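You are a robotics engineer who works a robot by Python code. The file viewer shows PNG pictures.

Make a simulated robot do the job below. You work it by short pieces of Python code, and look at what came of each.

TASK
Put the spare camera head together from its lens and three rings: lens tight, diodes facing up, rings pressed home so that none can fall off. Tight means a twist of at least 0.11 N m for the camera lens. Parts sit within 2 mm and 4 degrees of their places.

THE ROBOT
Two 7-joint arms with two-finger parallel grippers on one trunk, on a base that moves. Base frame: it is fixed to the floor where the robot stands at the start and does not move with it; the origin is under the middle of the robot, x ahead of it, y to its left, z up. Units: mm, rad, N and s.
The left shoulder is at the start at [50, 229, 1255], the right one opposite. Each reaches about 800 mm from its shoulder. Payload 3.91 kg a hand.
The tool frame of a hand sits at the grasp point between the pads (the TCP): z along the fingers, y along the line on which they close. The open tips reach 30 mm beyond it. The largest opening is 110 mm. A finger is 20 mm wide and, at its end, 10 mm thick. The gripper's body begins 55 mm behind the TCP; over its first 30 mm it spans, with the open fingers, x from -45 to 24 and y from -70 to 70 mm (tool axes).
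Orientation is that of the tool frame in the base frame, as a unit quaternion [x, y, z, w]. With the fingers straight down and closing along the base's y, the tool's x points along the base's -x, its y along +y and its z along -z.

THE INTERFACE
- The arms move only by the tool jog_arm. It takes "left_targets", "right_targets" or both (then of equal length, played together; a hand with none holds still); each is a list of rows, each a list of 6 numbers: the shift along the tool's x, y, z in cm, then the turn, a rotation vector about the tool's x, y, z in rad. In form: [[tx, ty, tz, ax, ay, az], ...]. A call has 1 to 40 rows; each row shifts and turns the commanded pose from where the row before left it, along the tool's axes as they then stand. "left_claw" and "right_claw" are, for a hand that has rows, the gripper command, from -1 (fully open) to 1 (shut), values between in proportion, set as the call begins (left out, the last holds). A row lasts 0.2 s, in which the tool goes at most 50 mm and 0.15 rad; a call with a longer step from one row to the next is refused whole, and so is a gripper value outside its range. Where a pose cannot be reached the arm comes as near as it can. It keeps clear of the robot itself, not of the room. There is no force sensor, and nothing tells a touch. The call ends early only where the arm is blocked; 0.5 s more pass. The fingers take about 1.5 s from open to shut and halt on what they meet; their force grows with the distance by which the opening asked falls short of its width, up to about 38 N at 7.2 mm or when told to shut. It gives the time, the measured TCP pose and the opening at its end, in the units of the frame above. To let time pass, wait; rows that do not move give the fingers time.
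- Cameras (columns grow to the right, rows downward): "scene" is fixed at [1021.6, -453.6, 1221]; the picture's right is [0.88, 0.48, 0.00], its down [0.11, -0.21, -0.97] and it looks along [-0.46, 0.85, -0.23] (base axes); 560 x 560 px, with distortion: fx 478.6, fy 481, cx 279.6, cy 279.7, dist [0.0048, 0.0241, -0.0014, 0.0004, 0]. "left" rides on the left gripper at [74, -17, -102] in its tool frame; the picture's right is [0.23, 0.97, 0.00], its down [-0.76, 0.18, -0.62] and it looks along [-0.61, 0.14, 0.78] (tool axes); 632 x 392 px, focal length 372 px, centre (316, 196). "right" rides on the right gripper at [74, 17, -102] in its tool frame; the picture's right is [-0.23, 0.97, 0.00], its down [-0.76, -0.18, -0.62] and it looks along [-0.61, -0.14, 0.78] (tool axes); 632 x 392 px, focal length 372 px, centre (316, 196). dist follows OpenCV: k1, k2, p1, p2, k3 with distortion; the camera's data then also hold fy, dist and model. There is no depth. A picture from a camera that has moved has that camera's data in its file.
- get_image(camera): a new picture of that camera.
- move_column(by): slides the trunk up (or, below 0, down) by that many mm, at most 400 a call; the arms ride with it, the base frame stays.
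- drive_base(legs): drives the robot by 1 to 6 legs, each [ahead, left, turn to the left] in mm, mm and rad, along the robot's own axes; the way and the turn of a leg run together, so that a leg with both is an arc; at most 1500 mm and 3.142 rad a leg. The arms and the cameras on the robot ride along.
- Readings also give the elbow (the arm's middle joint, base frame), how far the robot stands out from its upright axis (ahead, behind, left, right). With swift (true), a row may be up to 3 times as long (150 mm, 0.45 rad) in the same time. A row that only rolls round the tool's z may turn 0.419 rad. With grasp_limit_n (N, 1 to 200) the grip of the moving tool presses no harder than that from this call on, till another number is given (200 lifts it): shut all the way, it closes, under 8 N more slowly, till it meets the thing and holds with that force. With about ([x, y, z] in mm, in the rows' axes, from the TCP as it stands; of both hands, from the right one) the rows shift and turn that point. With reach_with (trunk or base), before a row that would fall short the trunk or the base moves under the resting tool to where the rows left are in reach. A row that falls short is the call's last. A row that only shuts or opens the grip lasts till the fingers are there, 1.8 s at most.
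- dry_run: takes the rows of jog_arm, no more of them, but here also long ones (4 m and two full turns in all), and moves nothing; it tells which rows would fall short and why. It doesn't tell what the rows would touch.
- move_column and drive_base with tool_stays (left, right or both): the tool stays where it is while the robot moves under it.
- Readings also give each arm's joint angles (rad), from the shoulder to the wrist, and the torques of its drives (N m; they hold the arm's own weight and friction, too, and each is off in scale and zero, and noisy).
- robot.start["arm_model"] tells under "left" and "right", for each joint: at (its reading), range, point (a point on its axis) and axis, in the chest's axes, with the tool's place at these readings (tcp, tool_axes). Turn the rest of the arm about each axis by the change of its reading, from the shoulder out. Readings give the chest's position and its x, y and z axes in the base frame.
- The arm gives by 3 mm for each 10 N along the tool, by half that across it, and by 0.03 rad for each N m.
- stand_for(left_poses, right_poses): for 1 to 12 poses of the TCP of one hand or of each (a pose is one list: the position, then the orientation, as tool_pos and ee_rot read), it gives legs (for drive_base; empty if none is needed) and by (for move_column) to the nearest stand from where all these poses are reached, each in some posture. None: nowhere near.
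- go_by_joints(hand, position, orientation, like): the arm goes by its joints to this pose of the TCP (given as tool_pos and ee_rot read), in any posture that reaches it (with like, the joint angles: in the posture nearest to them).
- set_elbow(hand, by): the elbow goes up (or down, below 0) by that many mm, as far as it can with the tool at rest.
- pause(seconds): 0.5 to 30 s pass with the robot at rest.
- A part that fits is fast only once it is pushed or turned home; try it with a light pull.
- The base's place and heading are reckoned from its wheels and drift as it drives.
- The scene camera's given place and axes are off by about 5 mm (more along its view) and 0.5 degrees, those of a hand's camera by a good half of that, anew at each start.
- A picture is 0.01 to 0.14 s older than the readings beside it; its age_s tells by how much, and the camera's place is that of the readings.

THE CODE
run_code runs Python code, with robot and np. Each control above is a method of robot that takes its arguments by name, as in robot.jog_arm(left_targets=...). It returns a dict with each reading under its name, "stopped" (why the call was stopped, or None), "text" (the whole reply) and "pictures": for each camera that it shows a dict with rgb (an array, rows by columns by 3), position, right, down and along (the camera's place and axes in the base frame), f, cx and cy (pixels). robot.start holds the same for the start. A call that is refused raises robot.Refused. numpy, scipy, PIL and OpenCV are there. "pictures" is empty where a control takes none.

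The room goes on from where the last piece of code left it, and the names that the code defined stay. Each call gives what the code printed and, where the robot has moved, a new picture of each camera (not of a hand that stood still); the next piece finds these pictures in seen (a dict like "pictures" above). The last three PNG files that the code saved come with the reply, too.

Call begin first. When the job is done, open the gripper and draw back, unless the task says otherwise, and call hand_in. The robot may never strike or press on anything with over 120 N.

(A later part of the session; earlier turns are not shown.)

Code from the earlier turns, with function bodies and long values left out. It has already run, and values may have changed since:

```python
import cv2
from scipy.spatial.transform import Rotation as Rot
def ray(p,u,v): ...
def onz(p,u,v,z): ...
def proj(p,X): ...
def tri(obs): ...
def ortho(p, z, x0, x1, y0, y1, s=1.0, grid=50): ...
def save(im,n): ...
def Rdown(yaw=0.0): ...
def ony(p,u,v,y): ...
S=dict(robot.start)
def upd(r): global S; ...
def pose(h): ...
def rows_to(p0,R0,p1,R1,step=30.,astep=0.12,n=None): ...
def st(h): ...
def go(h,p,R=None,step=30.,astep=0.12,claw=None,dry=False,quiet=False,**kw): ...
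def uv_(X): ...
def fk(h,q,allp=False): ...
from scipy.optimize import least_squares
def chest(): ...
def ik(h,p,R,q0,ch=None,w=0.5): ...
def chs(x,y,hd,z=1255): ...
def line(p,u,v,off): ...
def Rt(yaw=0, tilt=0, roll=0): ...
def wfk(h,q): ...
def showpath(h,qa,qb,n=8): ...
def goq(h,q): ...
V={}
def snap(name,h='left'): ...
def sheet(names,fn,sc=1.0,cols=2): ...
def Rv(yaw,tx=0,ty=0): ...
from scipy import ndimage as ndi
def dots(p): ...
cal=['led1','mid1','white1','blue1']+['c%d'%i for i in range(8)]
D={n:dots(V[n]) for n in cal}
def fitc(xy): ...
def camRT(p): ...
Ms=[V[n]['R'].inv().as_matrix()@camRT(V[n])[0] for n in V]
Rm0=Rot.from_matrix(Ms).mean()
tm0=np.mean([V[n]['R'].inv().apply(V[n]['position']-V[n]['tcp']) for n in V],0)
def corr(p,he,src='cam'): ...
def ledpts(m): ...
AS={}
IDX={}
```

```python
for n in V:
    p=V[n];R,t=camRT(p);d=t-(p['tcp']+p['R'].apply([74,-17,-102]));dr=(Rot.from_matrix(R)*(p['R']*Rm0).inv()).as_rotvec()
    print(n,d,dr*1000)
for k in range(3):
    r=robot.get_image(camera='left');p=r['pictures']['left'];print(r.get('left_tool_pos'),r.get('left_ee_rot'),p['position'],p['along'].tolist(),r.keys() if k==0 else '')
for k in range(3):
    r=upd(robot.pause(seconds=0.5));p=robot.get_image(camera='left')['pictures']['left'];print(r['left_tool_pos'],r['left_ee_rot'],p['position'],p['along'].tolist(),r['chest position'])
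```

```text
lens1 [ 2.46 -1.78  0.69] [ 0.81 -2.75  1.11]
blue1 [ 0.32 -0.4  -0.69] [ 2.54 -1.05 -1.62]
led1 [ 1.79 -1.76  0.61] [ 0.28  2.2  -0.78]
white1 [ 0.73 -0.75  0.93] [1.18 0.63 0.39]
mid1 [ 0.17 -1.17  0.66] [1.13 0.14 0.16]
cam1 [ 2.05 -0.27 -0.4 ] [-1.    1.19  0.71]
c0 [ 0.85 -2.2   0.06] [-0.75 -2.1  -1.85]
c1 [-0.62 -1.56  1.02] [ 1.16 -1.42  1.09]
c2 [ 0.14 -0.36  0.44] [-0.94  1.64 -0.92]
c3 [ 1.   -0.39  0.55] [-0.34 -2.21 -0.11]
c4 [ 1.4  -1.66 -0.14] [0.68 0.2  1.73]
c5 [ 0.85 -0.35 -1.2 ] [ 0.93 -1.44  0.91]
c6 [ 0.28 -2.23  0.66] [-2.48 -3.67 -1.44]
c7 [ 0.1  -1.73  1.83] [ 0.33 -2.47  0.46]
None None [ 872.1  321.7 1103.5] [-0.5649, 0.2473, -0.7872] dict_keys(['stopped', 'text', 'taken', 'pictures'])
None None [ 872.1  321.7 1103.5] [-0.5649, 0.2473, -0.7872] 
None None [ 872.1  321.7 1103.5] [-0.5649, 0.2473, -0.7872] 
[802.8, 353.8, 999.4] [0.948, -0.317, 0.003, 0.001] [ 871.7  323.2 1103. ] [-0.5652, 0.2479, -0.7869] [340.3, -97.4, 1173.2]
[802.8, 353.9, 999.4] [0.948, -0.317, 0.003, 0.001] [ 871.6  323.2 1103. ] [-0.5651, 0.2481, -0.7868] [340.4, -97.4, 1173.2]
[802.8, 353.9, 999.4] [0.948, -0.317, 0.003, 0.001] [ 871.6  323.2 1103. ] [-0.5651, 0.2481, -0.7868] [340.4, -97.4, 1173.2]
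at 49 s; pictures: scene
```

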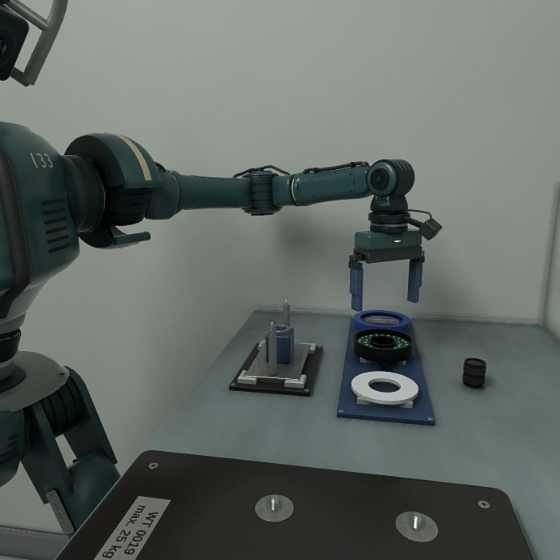

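```python
p=snap('c7b');d=dots(p);print((d-D['c7']).mean(0) if len(d)==len(D['c7']) else len(d))
print(robot.get_image(camera='left')['text'])
print(p['position']-(p['tcp']+p['R'].apply([74,-17,-102])))
# small moves: how do command, reading and picture agree
def assoc(n,he,m,src='cam'):
    d=dots(V[n]);uv=proj(corr(V[n],he,src),ledpts(m));dd=np.linalg.norm(d[:,None]-uv[None],axis=2);ok=dd.min(1)<6
    IDX[n]=(dd.argmin(1)[ok],d[ok]);return (uv[IDX[n][0]]-IDX[n][1]).mean(0)
HE=np.array([2.93,-.41,1.63,-.0035,-.0112,-.008]);ML=np.array([796.078,368.97,894.0,43.0,31.13,0.0483,-0.0823])
def pnp(n):
    # camera position from the dots, with the given orientation
    p=corr(V[n],HE);M=ledpts(ML)[IDX[n][0]]
    def f(x):
        q=dict(p);q['position']=p['position']+x;return (proj(q,M)-IDX[n][1]).ravel()
    s=least_squares(f,np.zeros(3));return p['position']+s.x
assoc('c7b',HE,ML);b0=pnp('c7b');t0=p['tcp'];c0=p['position'];tot=np.zeros(3)
for i,dv in enumerate([[2,0,0],[2,0,0],[-4,0,0],[0,2,0],[0,2,0],[0,-4,0],[0,0,-2],[0,0,2]]):
    R=pose('left')[1];tot+=dv
    upd(robot.jog_arm(left_targets=[[float(x) for x in R.inv().apply(dv)/10]+[0,0,0]]));t1=pose('left')[0]
    upd(robot.pause(seconds=0.5));n='s%d'%i;p=snap(n);assoc(n,HE,ML)
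    print(tot,'tcp',t1-t0,p['tcp']-t0,'cam',p['position']-c0,'pic',pnp(n)-b0)
```

```text
[ 0.01 -0.58]
taken
[-0.02 -0.16  1.13]
[2. 0. 0.] tcp [ 1.1 -1.4  0.5] [ 1.1 -1.3  0.7] cam [ 1.  -0.2  0.9] pic [ 1.77 -0.87 -0.25]
[4. 0. 0.] tcp [ 2.4 -0.7  0.7] [ 2.5 -0.7  0.8] cam [ 2.5 -1.5  1.3] pic [ 3.16 -0.73 -0.02]
[0. 0. 0.] tcp [-2.1  0.3 -0.7] [-1.9  0.2 -1. ] cam [-0.3 -2.1 -1.4] pic [-0.16  0.04 -1.09]
[0. 2. 0.] tcp [-1.2  0.3  0.9] [-1.2  0.4  0.7] cam [-1.8  0.   1. ] pic [-1.11  1.57 -0.27]
[0. 4. 0.] tcp [-2.5  3.2  1.1] [-2.4  3.2  1.2] cam [-1.4  3.3  0.4] pic [-1.14  4.83  0.99]
[0. 0. 0.] tcp [-2.5 -0.5 -0.4] [-2.6 -0.3 -0.5] cam [-0.5 -0.9  0.4] pic [-1.07  0.25 -0.03]
[ 0.  0. -2.] tcp [-1.1  0.  -1.8] [-1.2  0.  -1.8] cam [-1.1 -1.2 -1.7] pic [-0.94  0.02 -2.24]
[0. 0. 0.] tcp [-2.2 -0.2  0.2] [-2.1 -0.1  0.2] cam [-2.6 -1.1  0.1] pic [-2.02 -0.35 -0.06]
at 58 s; pictures: scene
```

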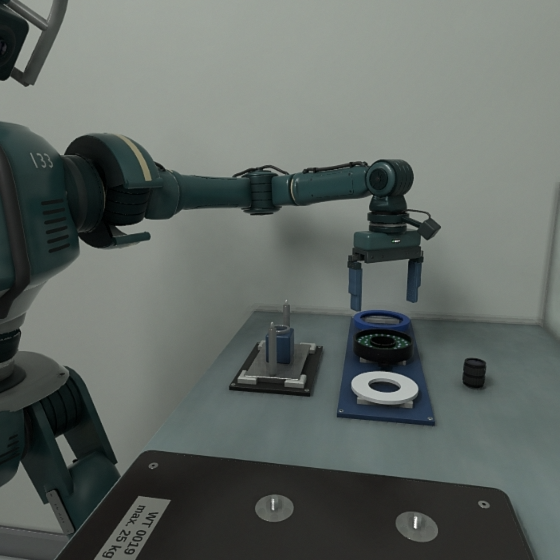

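```python
Cc=np.array([640,268,935.])
names=[]
go('left',[760,340,1040],Rdown(1.6),quiet=True)
for i,(yaw,tx,ty,d,off) in enumerate([(1.9,0,0,95,-25),(1.0,0,0,95,-25),(0.31,0,0,90,-20),(0.31,0,0.35,100,-25),(-0.5,0,0,95,-25),(-1.26,0,0,95,-25)]):
    R=Rv(yaw,tx,ty);p=Cc-R.apply([off,0,d])
    r=go('left',p,R,astep=0.14);print('   elbow v',uv_(S['left_elbow']),'err',pose('left')[0]-p)
    if 'out of reach' in r['text']:print(r['text'])
    upd(robot.pause(seconds=0.5));snap('k%d'%i);names.append('k%d'%i)
sheet(names,'a.png',1.4)
```

```text
left t 61.3 [ 644.5  243.9 1029.6] ypr [1.902, 0.002, 0.003] open 110.1 q [1.127, 1.754, -0.934, 2.372, 1.775, -1.653, 2.655] tau [3.63, 2.98, 5.17, -2.38, -0.03, 0.14, -0.17] elb [415.0, 434.8, 1190.6]
   elbow v [-29.23 -74.85] err [-3.58 -0.44 -0.4 ]
left t 63.6 [ 630.5  247.3 1029.2] ypr [0.996, 0.001, 0.003] open 110.1 q [1.127, 1.82, -0.944, 2.412, 1.789, -1.623, 1.733] tau [2.44, 2.42, 5.31, -2.53, -0.01, -0.01, -0.11] elb [395.9, 434.2, 1202.4]
   elbow v [-47.6 -69.6] err [ 4.01  0.34 -0.8 ]
left t 65.4 [ 622.3  262.1 1024.3] ypr [0.303, -0.004, -0.001] open 110.1 q [1.168, 1.904, -1.016, 2.419, 1.782, -1.583, 0.96] tau [1.68, 2.56, 5.0, -2.02, -0.17, 0.13, -0.1] elb [370.7, 428.3, 1205.4]
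   elbow v [-73.4  -67.53] err [ 1.35  0.2  -0.7 ]
left t 67.0 [ 650.5  270.  1037.3] ypr [0.31, 0.35, -0.002] open 110.1 q [1.108, 1.625, -0.962, 2.077, 1.948, -1.904, 0.942] tau [4.91, 3.62, 5.96, -1.46, 0.11, -0.05, -0.1] elb [450.1, 430.9, 1180.1]
   elbow v [  3.01 -89.27] err [ 0.21 -1.3  -0.21]
left t 69.3 [ 616.5  280.6 1030.9] ypr [-0.497, 0.005, -0.003] open 110.1 q [1.173, 1.965, -1.037, 2.389, 1.794, -1.578, 0.07] tau [0.9, 1.86, 5.03, -2.68, -0.07, 0.11, -0.08] elb [354.5, 426.6, 1216.8]
   elbow v [-89.35 -64.2 ] err [-1.56  0.61  0.9 ]
left t 71.4 [ 633.   292.1 1029.9] ypr [-1.267, 0.003, 0.0] open 110.1 q [1.171, 1.929, -1.045, 2.325, 1.77, -1.587, -0.73] tau [1.75, 2.01, 5.51, -2.28, -0.13, 0.09, -0.13] elb [363.9, 427.0, 1212.0]
   elbow v [-80.27 -66.69] err [ 0.65  0.3  -0.1 ]
at 72 s; pictures: scene, left, a.png
```

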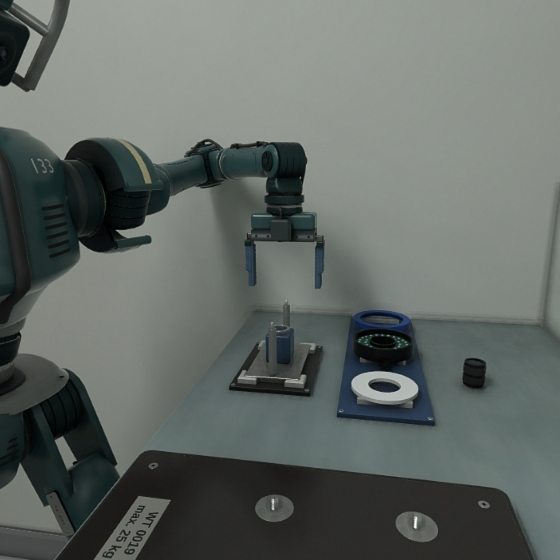

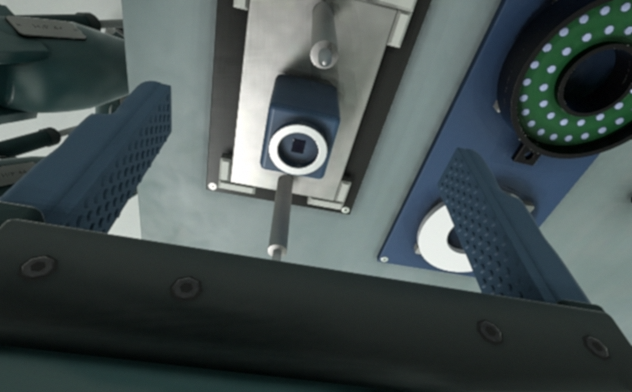

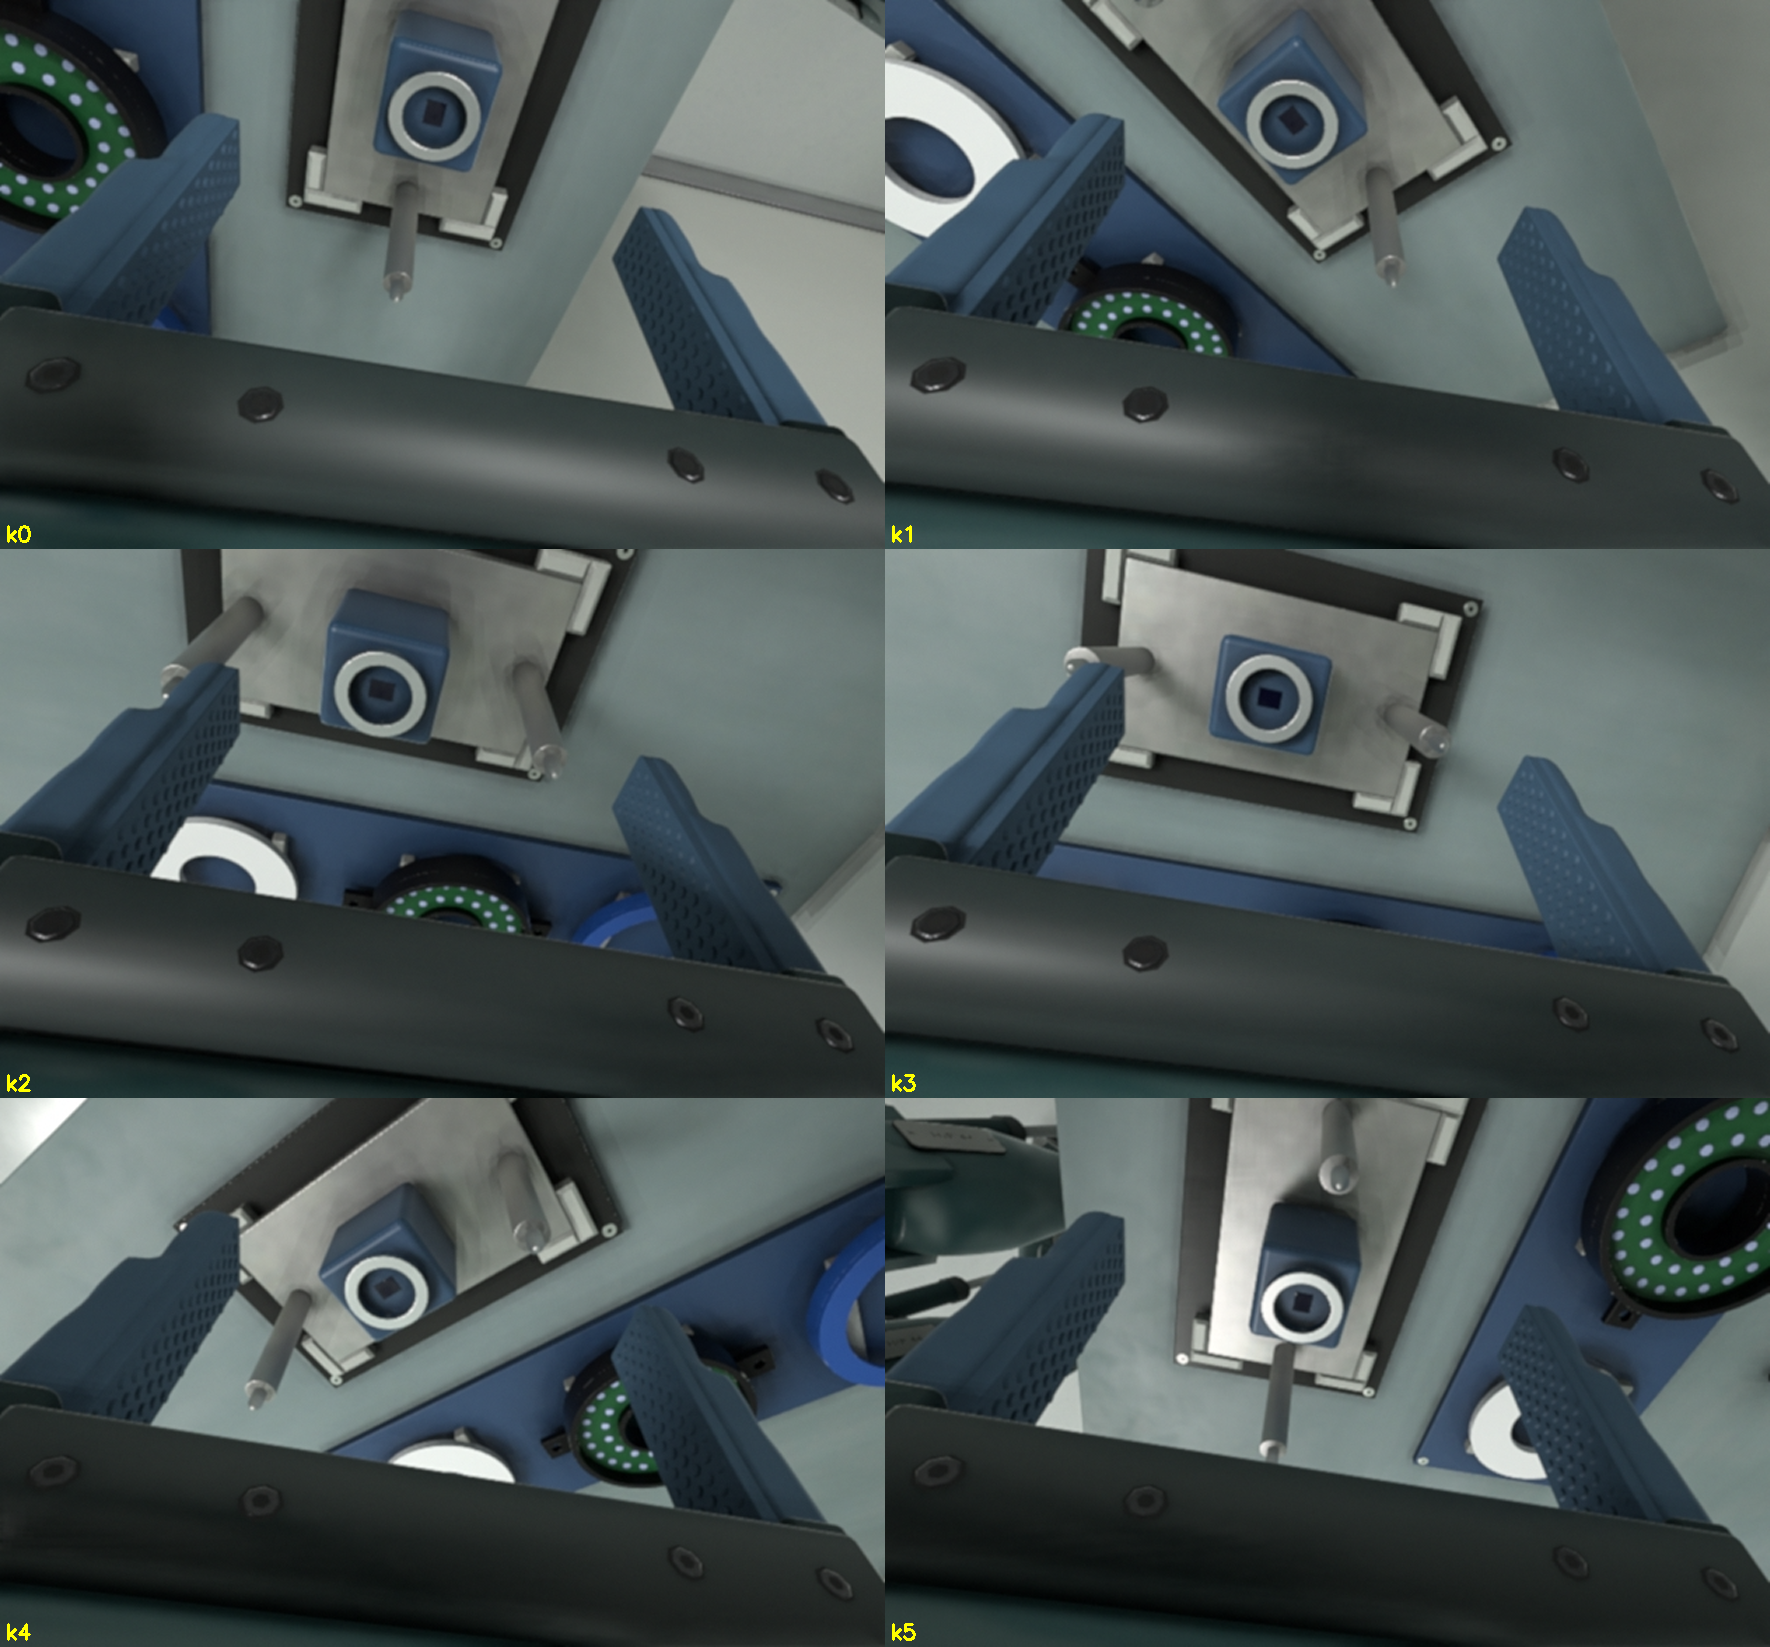

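```python
def avgpose(p):
    R1,t1=camRT(p);R2=(p['R']*Rm0).as_matrix();t2=p['tcp']+p['R'].apply([74,-17,-102])
    return Rot.from_matrix([R1,R2]).mean().as_matrix(),(t1+t2)/2
def mk(p,he,dl=None):
    if 'avg' not in p:p['avg']=avgpose(p)
    R,t=p['avg'];t=t+R@he[:3];R=R@Rot.from_rotvec(he[3:6]).as_matrix()
    if dl is not None:
        t=t+dl[:3];R=Rot.from_rotvec(dl[3:]).as_matrix()@R
    return dict(position=t,right=R[:,0],down=R[:,1],along=R[:,2],f=p['f'],cx=p['cx'],cy=p['cy'],rgb=p['rgb'])
HE=np.array([1.6,-.5,1.6,-.0044,-.004,-.005])
s14=1.4
scr0={'fFL':[('k0',295,201),('k1',1319-885,254),('k2',534,773-549),('k3',1410-885,823-549),('k4',609,1229-1098)],
 'fNL':[('k0',496,243),('k1',1498-885,143),('k3',1470-885,608-549)],
 'fFR':[('k4',336,1380-1098),('k5',1369-885,1391-1098)],
 'fNR':[('k5',1183-885,1359-1098),('k4',181,1226-1098)],
 'tNR':[('k5',1423-885,1461-1098),('mid1',121,1127-1098)],
 'tNL':[('mid1',846,1292-1098),('blue1',1577-885,21),('cam1',1668-885,1415-1098)],
 'tFL':[('blue1',1465-885,249),('led1',783,838-549)],
 'tFR':[('white1',1153-885,728-549),('c2',155*1.4,(591-392)*1.4)]}
SC={}
for k,o in scr0.items():
    SC[k],e=tri([(mk(V[n],HE),(u+.5)/s14-.5,(v+.5)/s14-.5) for n,u,v in o]);print(k,SC[k],np.array(e).tolist())
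def gray(p):return p['rgb'].astype(float).mean(2)
def screw(cam,X):
    uv=proj(cam,X)[0]
    if not(7<uv[0]<624 and 6<uv[1]<385):return None
    # rectify around the point on its plane, and match a ring template
    g=np.arange(-8,8.01,0.25);gx,gy=np.meshgrid(g,g);pts=np.c_[gx.ravel(),gy.ravel(),0*gx.ravel()]+X
    w=proj(cam,pts).astype(np.float32);im=cv2.remap(gray(cam).astype(np.float32),w[:,0].reshape(gx.shape),w[:,1].reshape(gx.shape),cv2.INTER_CUBIC)
    g2=np.arange(-4.5,4.51,.25);rr=np.hypot(*np.meshgrid(g2,g2));T=ndi.gaussian_filter(((rr<3.3)*1.-.6*(rr<1.1)).astype(np.float32),2.5)
    c=cv2.matchTemplate(im,T,cv2.TM_CCOEFF_NORMED);i,j=np.unravel_index(c.argmax(),c.shape)
    if c.max()<0.82 or im.max()<110 or i in(0,c.shape[0]-1) or j in(0,c.shape[1]-1):return None
    di=.5*(c[i-1,j]-c[i+1,j])/(c[i-1,j]-2*c[i,j]+c[i+1,j]);dj=.5*(c[i,j-1]-c[i,j+1])/(c[i,j-1]-2*c[i,j]+c[i,j+1])
    return proj(cam,X+[(j+dj)*.25-3.5,(i+di)*.25-3.5,0])[0]
OB={}
for n in V:
    OB[n]={}
    for k in SC:
        w=screw(mk(V[n],HE),SC[k])
        if w is not None:OB[n][k]=w
    print(n,list(OB[n]))
```

```text
fFL [674.26 355.52 870.28] [[-0.1, -0.3], [-0.7, 0.4], [0.8, -0.1], [-0.1, -1.2], [0.3, 0.5]]
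fNL [559.45 318.13 870.72] [[-0.5, -0.2], [-0.8, 0.5], [0.5, -1.6]]
fFR [733.64 176.74 868.46] [[0.0, -0.0], [0.0, 0.0]]
fNR [618.47 129.84 857.17] [[-0.3, -1.1], [-0.5, 1.3]]
tNR [802.95 142.8  871.7 ] [[-0.6, -0.1], [0.3, 0.9]]
tNL [669.42 560.59 867.17] [[-0.1, -0.5], [0.5, 0.1], [-0.2, 0.3]]
tFL [787.37 598.09 868.67] [[0.2, -0.7], [-0.2, 0.7]]
tFR [921.95 180.52 870.25] [[0.1, -0.3], [-0.0, 0.2]]
lens1 []
blue1 ['tNL', 'tFL']
led1 []
white1 ['tFR']
mid1 ['fFL', 'tNR', 'tNL']
cam1 ['fFL', 'tNL']
c0 []
c1 ['fFR']
c2 ['tNR', 'tFR']
c3 ['tFL']
c4 []
c5 []
c6 ['fFL']
c7 ['fFL', 'fNL']
c7b ['fFL', 'fNL']
s0 ['fFL', 'fNL']
s1 ['fFL', 'fNL']
s2 ['fFL', 'fNL']
s3 ['fFL', 'fNL']
s4 ['fFL', 'fNL']
s5 ['fFL', 'fNL']
s6 ['fFL']
s7 ['fFL', 'fNL']
k0 ['fFL', 'fNL']
k1 ['fNL']
k2 []
k3 ['fFL', 'fNL']
k4 ['fFL']
k5 ['fFR', 'fNR', 'tNR']
at 72 s; pictures: none, as the robot has not moved
```

```python
def onzv(cam,uv,z):
    uv=np.atleast_2d(uv);d=((uv[:,:1]-cam['cx'])*cam['right']+(uv[:,1:]-cam['cy'])*cam['down'])/cam['f']+cam['along']
    return cam['position']+d*((z-cam['position'][2])/d[:,2])[:,None]
def edgepts(cam,C,r,pol,rng=2.5,angs=None,feat=None,mask=None,minc=8):
    if angs is None:angs=np.linspace(0,2*np.pi,72,endpoint=False)
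    g=(gray(cam) if feat is None else feat(cam['rgb'].astype(float)));rs=np.arange(-rng,rng+.01,.1);out=[]
    for a in angs:
        pts=np.array(C)+np.outer(r+rs,[np.cos(a),np.sin(a),0]);w=proj(cam,pts)
        if w[:,0].min()<1 or w[:,0].max()>g.shape[1]-2 or w[:,1].min()<1 or w[:,1].max()>g.shape[0]-2:continue
        if mask is not None and mask[w[:,1].round().astype(int),w[:,0].round().astype(int)].any():continue
        pr=ndi.map_coordinates(g,[w[:,1],w[:,0]],order=1);d=ndi.gaussian_filter1d(pr,3,order=1,mode='nearest')*10
        d=d*pol if pol else abs(d)
        i=d.argmax()
        if i<2 or i>len(rs)-3 or d[i]<minc:continue
        out.append(w[i])
    return np.array(out).reshape(-1,2)
def gmask(open_=True):
    m=np.zeros((392,632),np.uint8);cv2.fillPoly(m,[np.array([[0,215],[12,216],[600,302],[632,320],[632,392],[0,392]])],1)
    if open_:
        cv2.fillPoly(m,[np.array([[0,195],[88,110],[115,108],[140,78],[174,80],[175,135],[105,240],[0,240]])],1)
        cv2.fillPoly(m,[np.array([[457,144],[480,148],[500,188],[522,194],[600,305],[480,305],[434,185]])],1)
    return m>0
GM=gmask()
kv=['cam1']+['k%d'%i for i in range(6)]
cen={'cam1':(1296-885,1192-1098),'k0':(434,116),'k1':(1293-885,124),'k2':(380,694-549),'k3':(1269-885,698-549),'k4':(385,1292-1098),'k5':(1302-885,1306-1098)}
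MC,e=tri([(mk(V[n],HE),(u+.5)/s14-.5,(v+.5)/s14-.5) for n,(u,v) in cen.items()]);print(MC,np.array(e).tolist())
ME={n:(edgepts(mk(V[n],HE),MC,17.5,-1,mask=GM,minc=20),edgepts(mk(V[n],HE),MC,12.8,1,mask=GM,minc=20)) for n in kv}
print({n:[len(x) for x in ME[n]] for n in kv})
assoc('c7b',np.array([2.93,-.41,1.63,-.0035,-.0112,-.008]),ML)
vn=[n for n in V if n in IDX or OB[n] or n in ME];sk=list(SC)
def unpack(x):
    return x[:6],x[6:13],x[13:18],{k:np.r_[x[19+2*i:21+2*i],x[18]+(x[35] if k[0]=='f' else 0)] for i,k in enumerate(sk)},{n:x[36+6*i:42+6*i] for i,n in enumerate(vn)}
def res(x):
    he,ml,mc,sc,dl=unpack(x);M=ledpts(ml);out=[he[:3]/3,he[3:]/.006]
    for n in vn:
        c=mk(V[n],he,dl[n]);out+=[dl[n][:3]/.45,dl[n][3:]/.0012]
        if n in IDX:out.append((proj(c,M[IDX[n][0]])-IDX[n][1]).ravel()/.4)
        for k,w in OB[n].items():out.append((proj(c,sc[k])[0]-w)/.3)
        if n in ME:
            for E,r in zip(ME[n],mc[3:]):out.append((np.linalg.norm(onzv(c,E,mc[2])[:,:2]-mc[:2],axis=1)-r)/.5)
    return np.concatenate(out)
x0=np.r_[HE,ML,MC,17.5,12.8,870,np.concatenate([SC[k][:2] for k in sk]),0,np.zeros(6*len(vn))]
s=least_squares(res,x0,x_scale='jac',loss='soft_l1',max_nfev=15)
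HE,ML,MCf,SC,DL=unpack(s.x)
print('HE',HE.round(4).tolist(),'\nML',ML.round(3).tolist(),'\nmount',MCf,'\n',SC,np.sqrt((s.fun**2).mean()))
for n in vn:print(n,DL[n][:3],DL[n][3:]*1000)
```

```text
[645.37 248.14 935.11] [[-0.8, 1.7], [-0.4, 0.8], [-2.2, 0.7], [0.2, -0.8], [-0.6, -1.4], [0.8, -0.7], [-1.6, -0.7]]
{'cam1': [72, 72], 'k0': [72, 72], 'k1': [72, 72], 'k2': [72, 72], 'k3': [72, 72], 'k4': [72, 72], 'k5': [72, 72]}
HE [1.511, -0.5334, 1.5368, -0.0043, -0.0044, -0.0052] 
ML [795.986, 369.082, 894.076, 42.965, 31.123, 0.049, -0.082] 
mount [645.48 248.12 935.56  17.74  12.47] 
 {'fFL': array([674.77, 355.2 , 869.56]), 'fNL': array([559.38, 318.1 , 869.56]), 'fFR': array([731.55, 176.58, 869.56]), 'fNR': array([613.69, 134.81, 869.56]), 'tNR': array([803.36, 141.2 , 869.89]), 'tNL': array([669.68, 558.59, 869.89]), 'tFL': array([788.09, 596.65, 869.89]), 'tFR': array([922.48, 179.12, 869.89])} 0.5921789174095532
blue1 [-0.08 -0.36  0.23] [-1.07  0.07 -0.92]
led1 [ 0.62 -0.56  0.49] [-1.2  -1.9  -1.98]
white1 [ 0.21 -0.53 -0.41] [-1.22 -0.65 -1.23]
mid1 [ 0.06 -0.05  0.03] [ 0.04 -0.09 -0.53]
cam1 [0.1 0.2 0.2] [ 0.85 -0.48 -0.45]
c0 [ 0.55 -0.7   0.67] [-2.06 -1.46 -0.98]
c1 [ 0.01 -0.06 -0.01] [-0.13 -0.06 -0.08]
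c2 [ 0.14 -0.65 -0.04] [-0.63 -0.4  -0.3 ]
c3 [ 0.33 -0.58 -0.13] [-1.92 -1.34 -0.47]
c4 [ 0.07 -0.79 -0.17] [-1.73  0.16 -1.8 ]
c5 [ 0.12 -0.17 -0.03] [-0.39 -0.5  -0.21]
c6 [ 0.21 -0.47  0.04] [-1.14 -0.68 -0.8 ]
c7 [-0.11  0.04  0.  ] [ 0.15  0.32 -0.4 ]
c7b [-0.06 -0.25 -0.05] [-1.    0.2   0.18]
s0 [ 0.3  -0.14 -0.96] [-0.64 -1.36  0.14]
s1 [ 0.52 -0.   -0.55] [-0.1  -1.61 -0.28]
s2 [0.62 0.4  0.04] [ 0.68 -0.76 -0.29]
s3 [ 0.22  0.55 -0.49] [ 1.29 -0.85 -1.57]
s4 [0.23 0.5  0.01] [ 1.56 -0.69 -2.86]
s5 [ 0.28  0.24 -0.04] [ 0.67 -0.66 -0.48]
s6 [ 0.09  0.11 -0.14] [ 0.38 -0.34 -0.78]
s7 [ 0.11 -0.07 -0.16] [-0.31 -0.33 -0.36]
k0 [ 0.09 -0.02 -0.33] [-0.34 -0.45 -0.26]
k1 [ 0.28 -0.17 -0.09] [-0.65 -1.12 -1.8 ]
k2 [-0.38 -0.07 -0.55] [-0.32  1.38 -0.06]
k3 [-0.49 -0.35 -0.23] [-1.26  1.88 -0.75]
k4 [-0.26  0.14 -0.6 ] [0.61 1.01 0.04]
k5 [-0.48  0.3  -0.7 ] [ 1.05  1.8  -0.83]
at 72 s; pictures: none, as the robot has not moved
```

```python
CV={n:mk(V[n],HE,DL.get(n)) for n in V}
e1=np.array([np.cos(.311),np.sin(.311),0]);e2=np.array([-np.sin(.311),np.cos(.311),0]);ez=np.array([0,0,1.])
def circ(C,r,n=90,R=None):
    a=np.linspace(0,2*np.pi,n);P=np.c_[r*np.cos(a),r*np.sin(a),0*a]
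    return np.array(C)+(P if R is None else R.apply(P))
def crop(cam,X,half=25,sc=8,curves=(),gam=1.0,label='',halfv=None):
    uv=proj(cam,X)[0] if len(X)==3 else np.array(X,float);hv=halfv or half;u0,v0=int(round(uv[0]))-half,int(round(uv[1]))-hv
    M=np.array([[sc,0,-(u0-.5)*sc-.5],[0,sc,-(v0-.5)*sc-.5]],float)
    im=cv2.warpAffine(cam['rgb'],M,(int(2*half*sc),int(2*hv*sc)),flags=cv2.INTER_CUBIC)
    if gam!=1:im=(255*(im/255.)**gam).astype(np.uint8)
    cols=[(255,0,0),(255,255,0),(0,255,255),(255,0,255),(0,255,0),(255,128,0)]
    for i,cv in enumerate(curves):
        w=(proj(cam,cv)-[u0-.5,v0-.5])*sc-.5
        for a in w:cv2.circle(im,(int(round(a[0]*16)),int(round(a[1]*16))),18 if len(w)>4 else 40,cols[i%6],-1,cv2.LINE_AA,4)
    cv2.putText(im,'%s %d,%d x%g'%(label,u0,v0,sc),(4,16),0,0.5,(255,255,0),1)
    return im
def tile(ims,fn,cols=4):
    ims=list(ims)
    while len(ims)%cols:ims.append(np.zeros_like(ims[0]))
    save(np.vstack([np.hstack(ims[i:i+cols]) for i in range(0,len(ims),cols)]),fn)
pl,e=tri([(CV['k0'],396/1.4,297/1.4),(CV['k1'],(1393-885)/1.4,284/1.4),(CV['k2'],552/1.4,(777-549)/1.4),(CV['k4'],535/1.4,(1247-1098)/1.4),(CV['k5'],(1340-885)/1.4,(1186-1098)/1.4)]);print(pl,e,np.linalg.norm((pl-MCf[:3])[:2]))
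C0=MCf[:3].copy()
PL=C0+e2*64;PR=C0-e2*64
def postc(P,zs=965,zt=975):return [circ([P[0],P[1],zs],6,24),circ([P[0],P[1],zs],2.5,12),np.array([[P[0],P[1],zt]])]
tile([crop(CV[n],[P[0],P[1],968],25,8,postc(P),label=n) for n,P in [('k0',PL),('k1',PL),('k2',PL),('k3',PL),('k4',PL),('k5',PL),('cam1',PL),('cam1',PR),('k2',PR),('k3',PR),('k4',PR),('k5',PR)]],'a.png')
```

```text
[625.44 310.97 968.03] [array([-0.8,  0.7]), array([-0.9, -0.5]), array([ 1.1, -1.4]), array([0. , 1.5]), array([-1.1, -0.3])] 65.97317959038558
at 72 s; pictures: a.png
```

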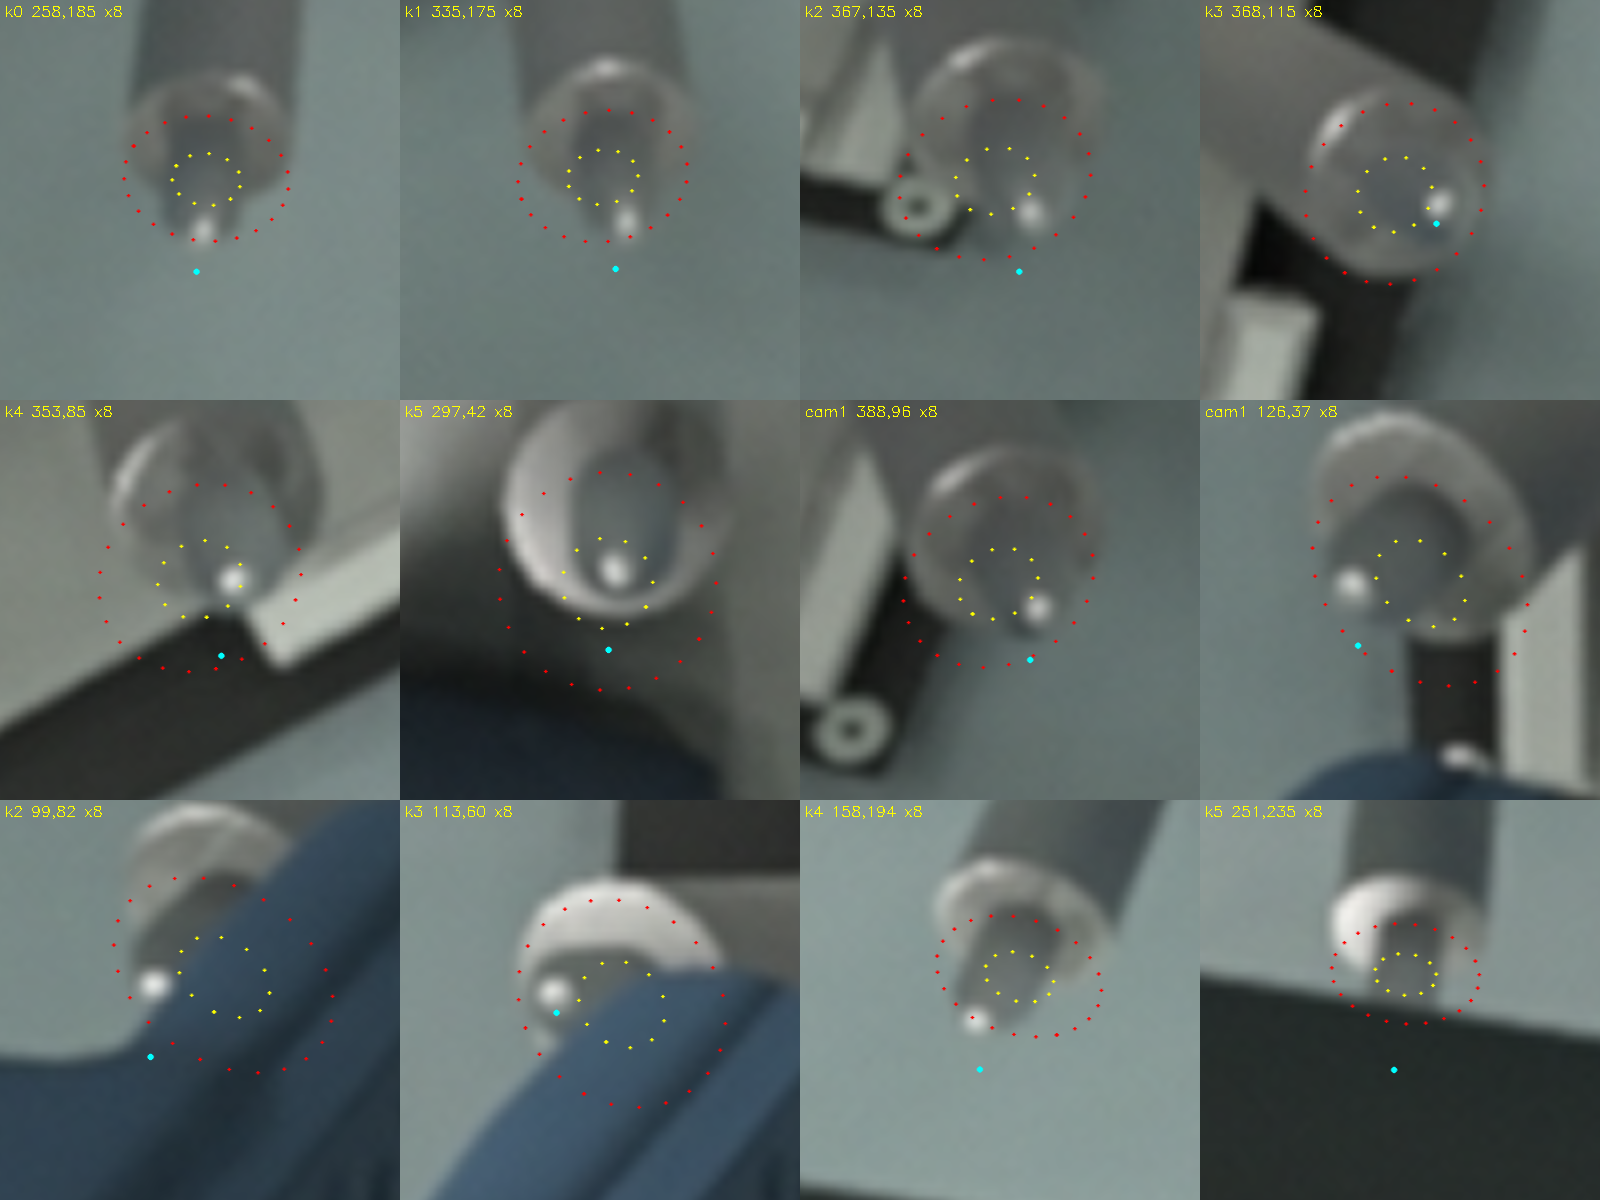

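```python
def px(u0,v0,sc,x,y):return u0-.5+(x+.5)/sc,v0-.5+(y+.5)/sc
def T(obs):
    X,e=tri([(CV[n],*w) for n,w in obs]);return X,np.array(e).tolist()
print('L shoulder',T([('k0',px(258,185,8,208,135)),('k1',px(335,175,8,208,128)),('k2',px(367,135,8,207,118)),('k3',px(368,115,8,198,182)),('k4',px(353,85,8,217,98)),('k5',px(297,42,8,217,104)),('cam1',px(388,96,8,203,135))]))
print('L tip',T([('k0',px(258,185,8,203,230)),('k1',px(335,175,8,226,222)),('k2',px(367,135,8,230,213)),('k3',px(368,115,8,238,203)),('k4',px(353,85,8,233,180)),('k5',px(297,42,8,214,170)),('cam1',px(388,96,8,237,208))]))
print('R shoulder',T([('cam1',px(126,37,8,222,128)),('k4',px(158,194,8,222,123)),('k5',px(251,235,8,208,124))]))
print('R tip',T([('cam1',px(126,37,8,152,183)),('k2',px(99,82,8,154,185)),('k3',px(113,60,8,153,192)),('k4',px(158,194,8,176,221))]))
def fitcirc(views,C,r,pol,feat=None,rng=3,iters=3,fixz=False,angf=None,minc=8,mask=GM):
    C=np.array(C,float)
    for it in range(iters):
        E={n:edgepts(CV[n],C,r,pol,rng if it==0 else min(rng,1.5),feat=feat,mask=mask,minc=minc,angs=None if angf is None else angf(n,C)) for n in views}
        def f(x):
            z=C[2] if fixz else x[2]
            return np.concatenate([np.linalg.norm(onzv(CV[n],E[n],z)[:,:2]-x[:2],axis=1)-x[3] for n in views if len(E[n])])
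        s=least_squares(f,np.r_[C,r],loss='cauchy',f_scale=.3);C=np.r_[s.x[:2],C[2] if fixz else s.x[2]];r=s.x[3]
    print(C,round(r,2),'n',len(s.fun),'mad',np.median(abs(s.fun)).round(2));return C,r
Cl=ML[:3].copy()
lv=['led1','c0','c2','c3','c4','c5','c6','mid1']
tile([crop(CV[n],Cl,130,2.5,[circ(Cl+[0,0,8],53),circ(Cl+[0,0,8],50),circ(Cl+[0,0,8],22),circ(Cl+[0,0,-15],53,45)],gam=.55,label=n,halfv=100) for n in ['led1','c2','c4','c5','white1','cam1']],'a.png',3)
```

```text
L shoulder (array([625.2 , 311.15, 957.1 ]), [[-0.0, -0.2], [0.2, -0.0], [0.2, 0.3], [-0.4, -0.3], [-0.2, 0.9], [-0.3, -0.9], [0.3, -0.1]])
L tip (array([624.99, 310.76, 968.32]), [[-0.1, -0.1], [-0.1, -0.1], [0.4, -0.2], [-0.2, 0.2], [-0.0, 0.4], [-0.5, -0.1], [0.2, 0.2]])
R shoulder (array([665.74, 184.8 , 957.3 ]), [[-0.1, -0.1], [0.1, -0.0], [-0.0, 0.1]])
R tip (array([665.5 , 184.57, 968.37]), [[-0.1, 0.3], [-0.5, 0.2], [0.2, -0.2], [0.1, -0.4]])
at 72 s; pictures: a.png
```

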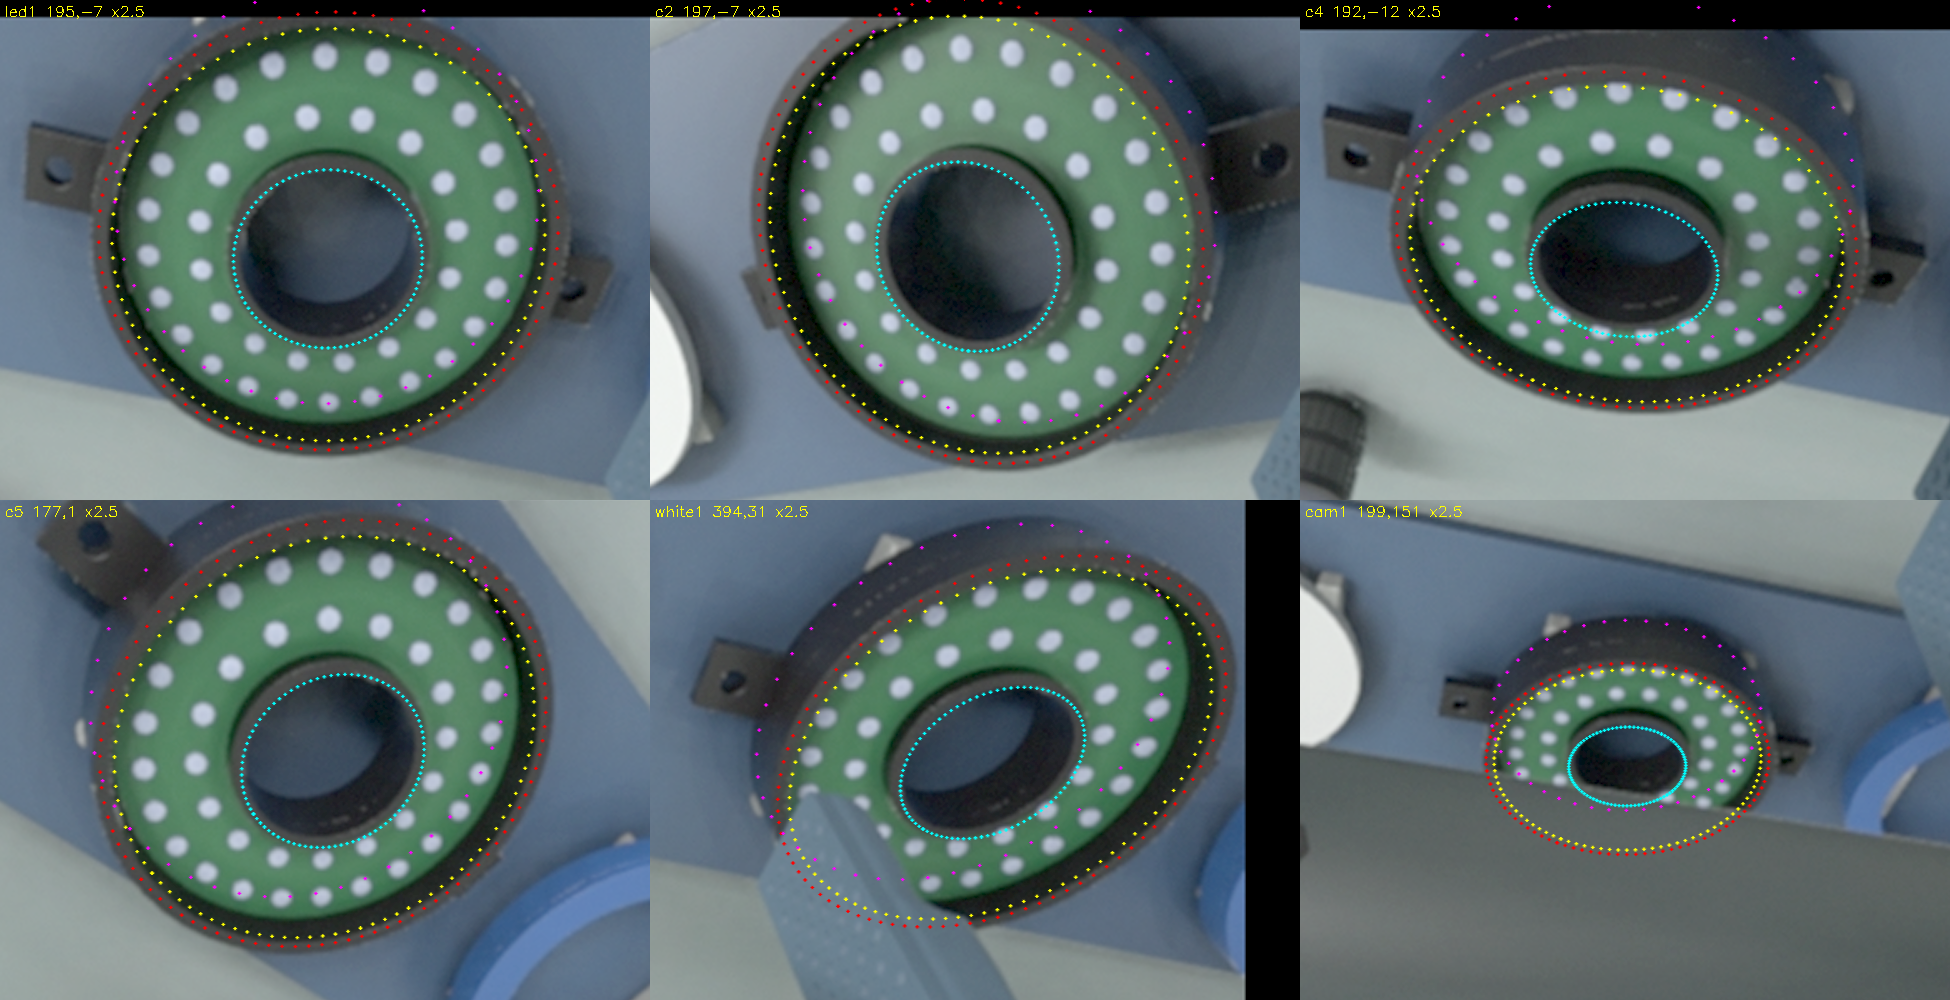

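```python
PLs=np.array([625.2,311.15,957.2]);PRs=np.array([665.74,184.8,957.2]);C0=np.array([645.48,248.05,935.56])
def far(n,C,w=1.2):
    d=np.array(C)[:2]-CV[n]['position'][:2];return np.arctan2(d[1],d[0])+np.linspace(-w,w,40)
def near(n,C,w=1.2):return far(n,C,w)+np.pi
lg=lambda a:40*np.log(a.mean(2)+8)
allv=['led1','c0','c1','c2','c3','c4','c5','c6','c7','mid1','white1']
print('LED outer top');fitcirc(allv,Cl+[0,0,8],54.5,1,feat=lg,angf=far,minc=3)
print('LED rim inner top (far)');fitcirc(allv,Cl+[0,0,8],50.5,1,feat=lg,angf=far,minc=3,rng=2)
print('PCB outer (far)');fitcirc(allv,Cl+[0,0,-1],50.5,-1,feat=lambda a:a[...,1],angf=far,minc=3,rng=2)
print('inner wall outer top');fitcirc(allv,Cl+[0,0,4],23,1,feat=lambda a:a[...,1],angf=far,minc=3,rng=2)
print('inner wall inner top');fitcirc(allv,Cl+[0,0,4],20,1,feat=lg,angf=far,minc=3,rng=2)
print('inner wall bottom');fitcirc(allv,Cl+[0,0,-15],20,-1,feat=lg,angf=far,minc=3,rng=3)
print('ears',T([('led1',px(195,-7,2.5,58,170)),('c4',px(192,-12,2.5,56,154)),('c5',px(177,1,2.5,94,37)),('white1',px(394,31,2.5,83,183))]),T([('led1',px(195,-7,2.5,572,289)),('c2',px(197,-7,2.5,620,158)),('c4',px(192,-12,2.5,582,278))]))
Wc=tri([(CV['white1'],(1295-885)/1.4,(645-549)/1.4),(CV['cam1'],(1118-885)/1.4,(1396-1098)/1.4),(CV['c3'],685-632,437-392),(CV['c1'],917-632,247)])[0];print(Wc)
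wv=['white1','led1','cam1','c3','c1','c4','mid1','c0','c2']
print('white outer');Wo=fitcirc(wv,Wc,50,-1,rng=5,minc=15)
print('white inner');Wi=fitcirc(wv,Wo[0],22,1,rng=4,minc=15)
Bc=tri([(CV['blue1'],(1398-885)/1.4,125/1.4),(CV['c3'],1172-632,535-392),(CV['c5'],1045-632,975-784)])[0];print(Bc)
bl=lambda a:a[...,2]-a[...,0]
bv=['blue1','c3','c5','c2','c4','led1','mid1','c0','c6']
print('blue inner');Bi=fitcirc(bv,[Bc[0],Bc[1],893],45,1,feat=bl,rng=6,minc=5)
print('blue outer');Bo=fitcirc(bv,Bi[0],58,-1,feat=bl,rng=4,minc=5,angf=far)
cw=[circ(*Wo),circ(*Wi)];cb=[circ(*Bo),circ(*Bi)]
tile([crop(CV[n],Wo[0],130,2.5,cw,gam=.8,label=n,halfv=100) for n in ['white1','cam1','c4']]+[crop(CV[n],Bo[0],130,2.5,cb,gam=.7,label=n,halfv=100) for n in ['blue1','c3','c4']],'a.png',3)
```

```text
LED outer top
[795.98 369.2  902.35] 54.99 n 397 mad 0.2
LED rim inner top (far)
[795.95 369.11 902.68] 50.81 n 429 mad 0.1
PCB outer (far)
[796.13 369.33 893.3 ] 49.63 n 431 mad 0.1
inner wall outer top
[796.04 369.25 899.09] 23.76 n 440 mad 0.1
inner wall inner top
[795.96 369.17 898.78] 20.73 n 437 mad 0.1
inner wall bottom
[796.17 369.67 879.04] 20.67 n 353 mad 0.19
ears (array([816.12, 306.31, 883.71]), [[0.1, 0.4], [0.2, 0.8], [-0.2, 0.0], [-0.1, -1.0]]) (array([775.53, 431.68, 884.28]), [[0.6, 0.0], [-0.4, 0.7], [-0.1, -0.4]])
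[843.25 220.86 880.38]
white outer
[843.47 221.33 884.53] 50.7 n 328 mad 0.2
white inner
[843.41 221.31 884.68] 24.38 n 437 mad 0.2
[746.12 519.78 873.23]
blue inner
[748.62 516.09 890.64] 44.86 n 358 mad 0.41
blue outer
[748.78 517.73 890.45] 59.69 n 153 mad 0.3
at 72 s; pictures: a.png
```

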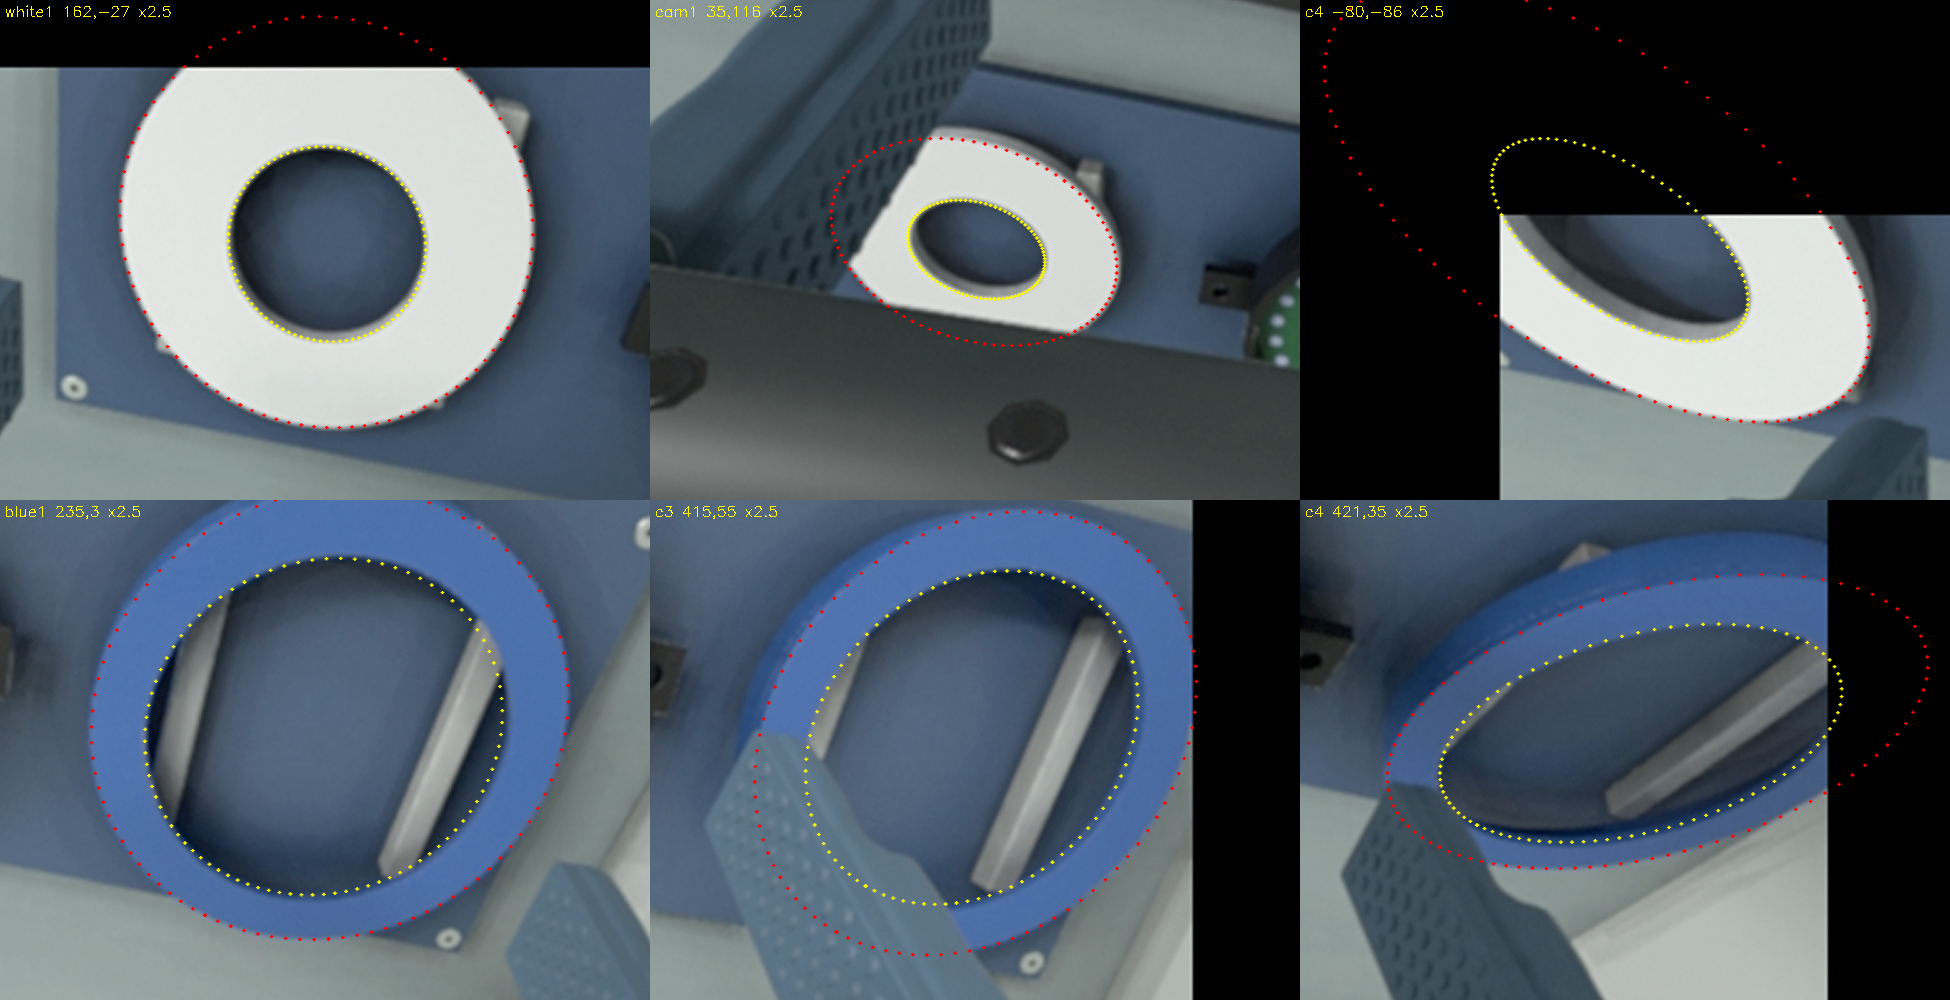

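```python
CMD={}
def view(n,h='left'):
    upd(robot.pause(seconds=0.5));snap(n,h)
    if h=='left':CV[n]=mk(V[n],HE)
Lc=np.array([955,333,908.])
go('left',[720,300,1040],Rdown(-0.8),quiet=True)
go('left',[900,330,1000],Rdown(-0.8),quiet=True)
names=[]
for i,(yaw,tx,ty,d,off) in enumerate([(-1.0,0,0,62,-8),(0.31,0,-0.6,85,-5),(0.31,0,0,55,-8),(1.7,0,0,62,-8)]):
    R=Rv(yaw,tx,ty);p=Lc-R.apply([off,0,d])
    r=go('left',p,R,astep=0.14)
    if 'out of reach' in r['text']:print(r['text'])
    view('l%d'%i);names.append('l%d'%i)
tile([crop(CV[n],Lc-[0,0,15],90,4,gam=.55,label=n) for n in names],'a.png',2)
```

```text
left t 75.7 [948.5 339.  970.6] ypr [-1.002, -0.002, 0.001] open 110.1 q [1.337, 0.853, -1.075, 0.822, 1.241, -1.693, -0.99] tau [13.52, 1.1, 4.68, 0.88, -0.21, 0.09, -0.1] elb [651.3, 325.4, 1128.6]
left t 78.7 [905.1 316.6 976.2] ypr [0.315, -0.606, -0.006] open 110.1 q [0.983, 1.316, -0.981, 1.756, 0.979, -1.201, 0.888] tau [8.86, 4.52, 7.38, -0.59, -0.42, 0.45, -0.19] elb [528.8, 411.4, 1118.9]
left t 80.7 [946.5 332.2 962.9] ypr [0.311, 0.0, 0.0] open 110.1 q [1.3, 0.846, -1.009, 0.852, 1.199, -1.717, 0.342] tau [14.18, 1.7, 5.03, 1.13, -0.09, 0.11, -0.17] elb [648.5, 321.9, 1117.0]
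left t 83.6 [955.6 323.7 969.3] ypr [1.708, 0.002, 0.006] open 110.1 q [1.302, 0.789, -0.937, 0.798, 1.124, -1.744, 1.719] tau [14.83, 0.59, 4.45, 0.96, -0.11, 0.11, -0.2] elb [658.2, 310.8, 1118.2]
at 84 s; pictures: scene, left, a.png
```

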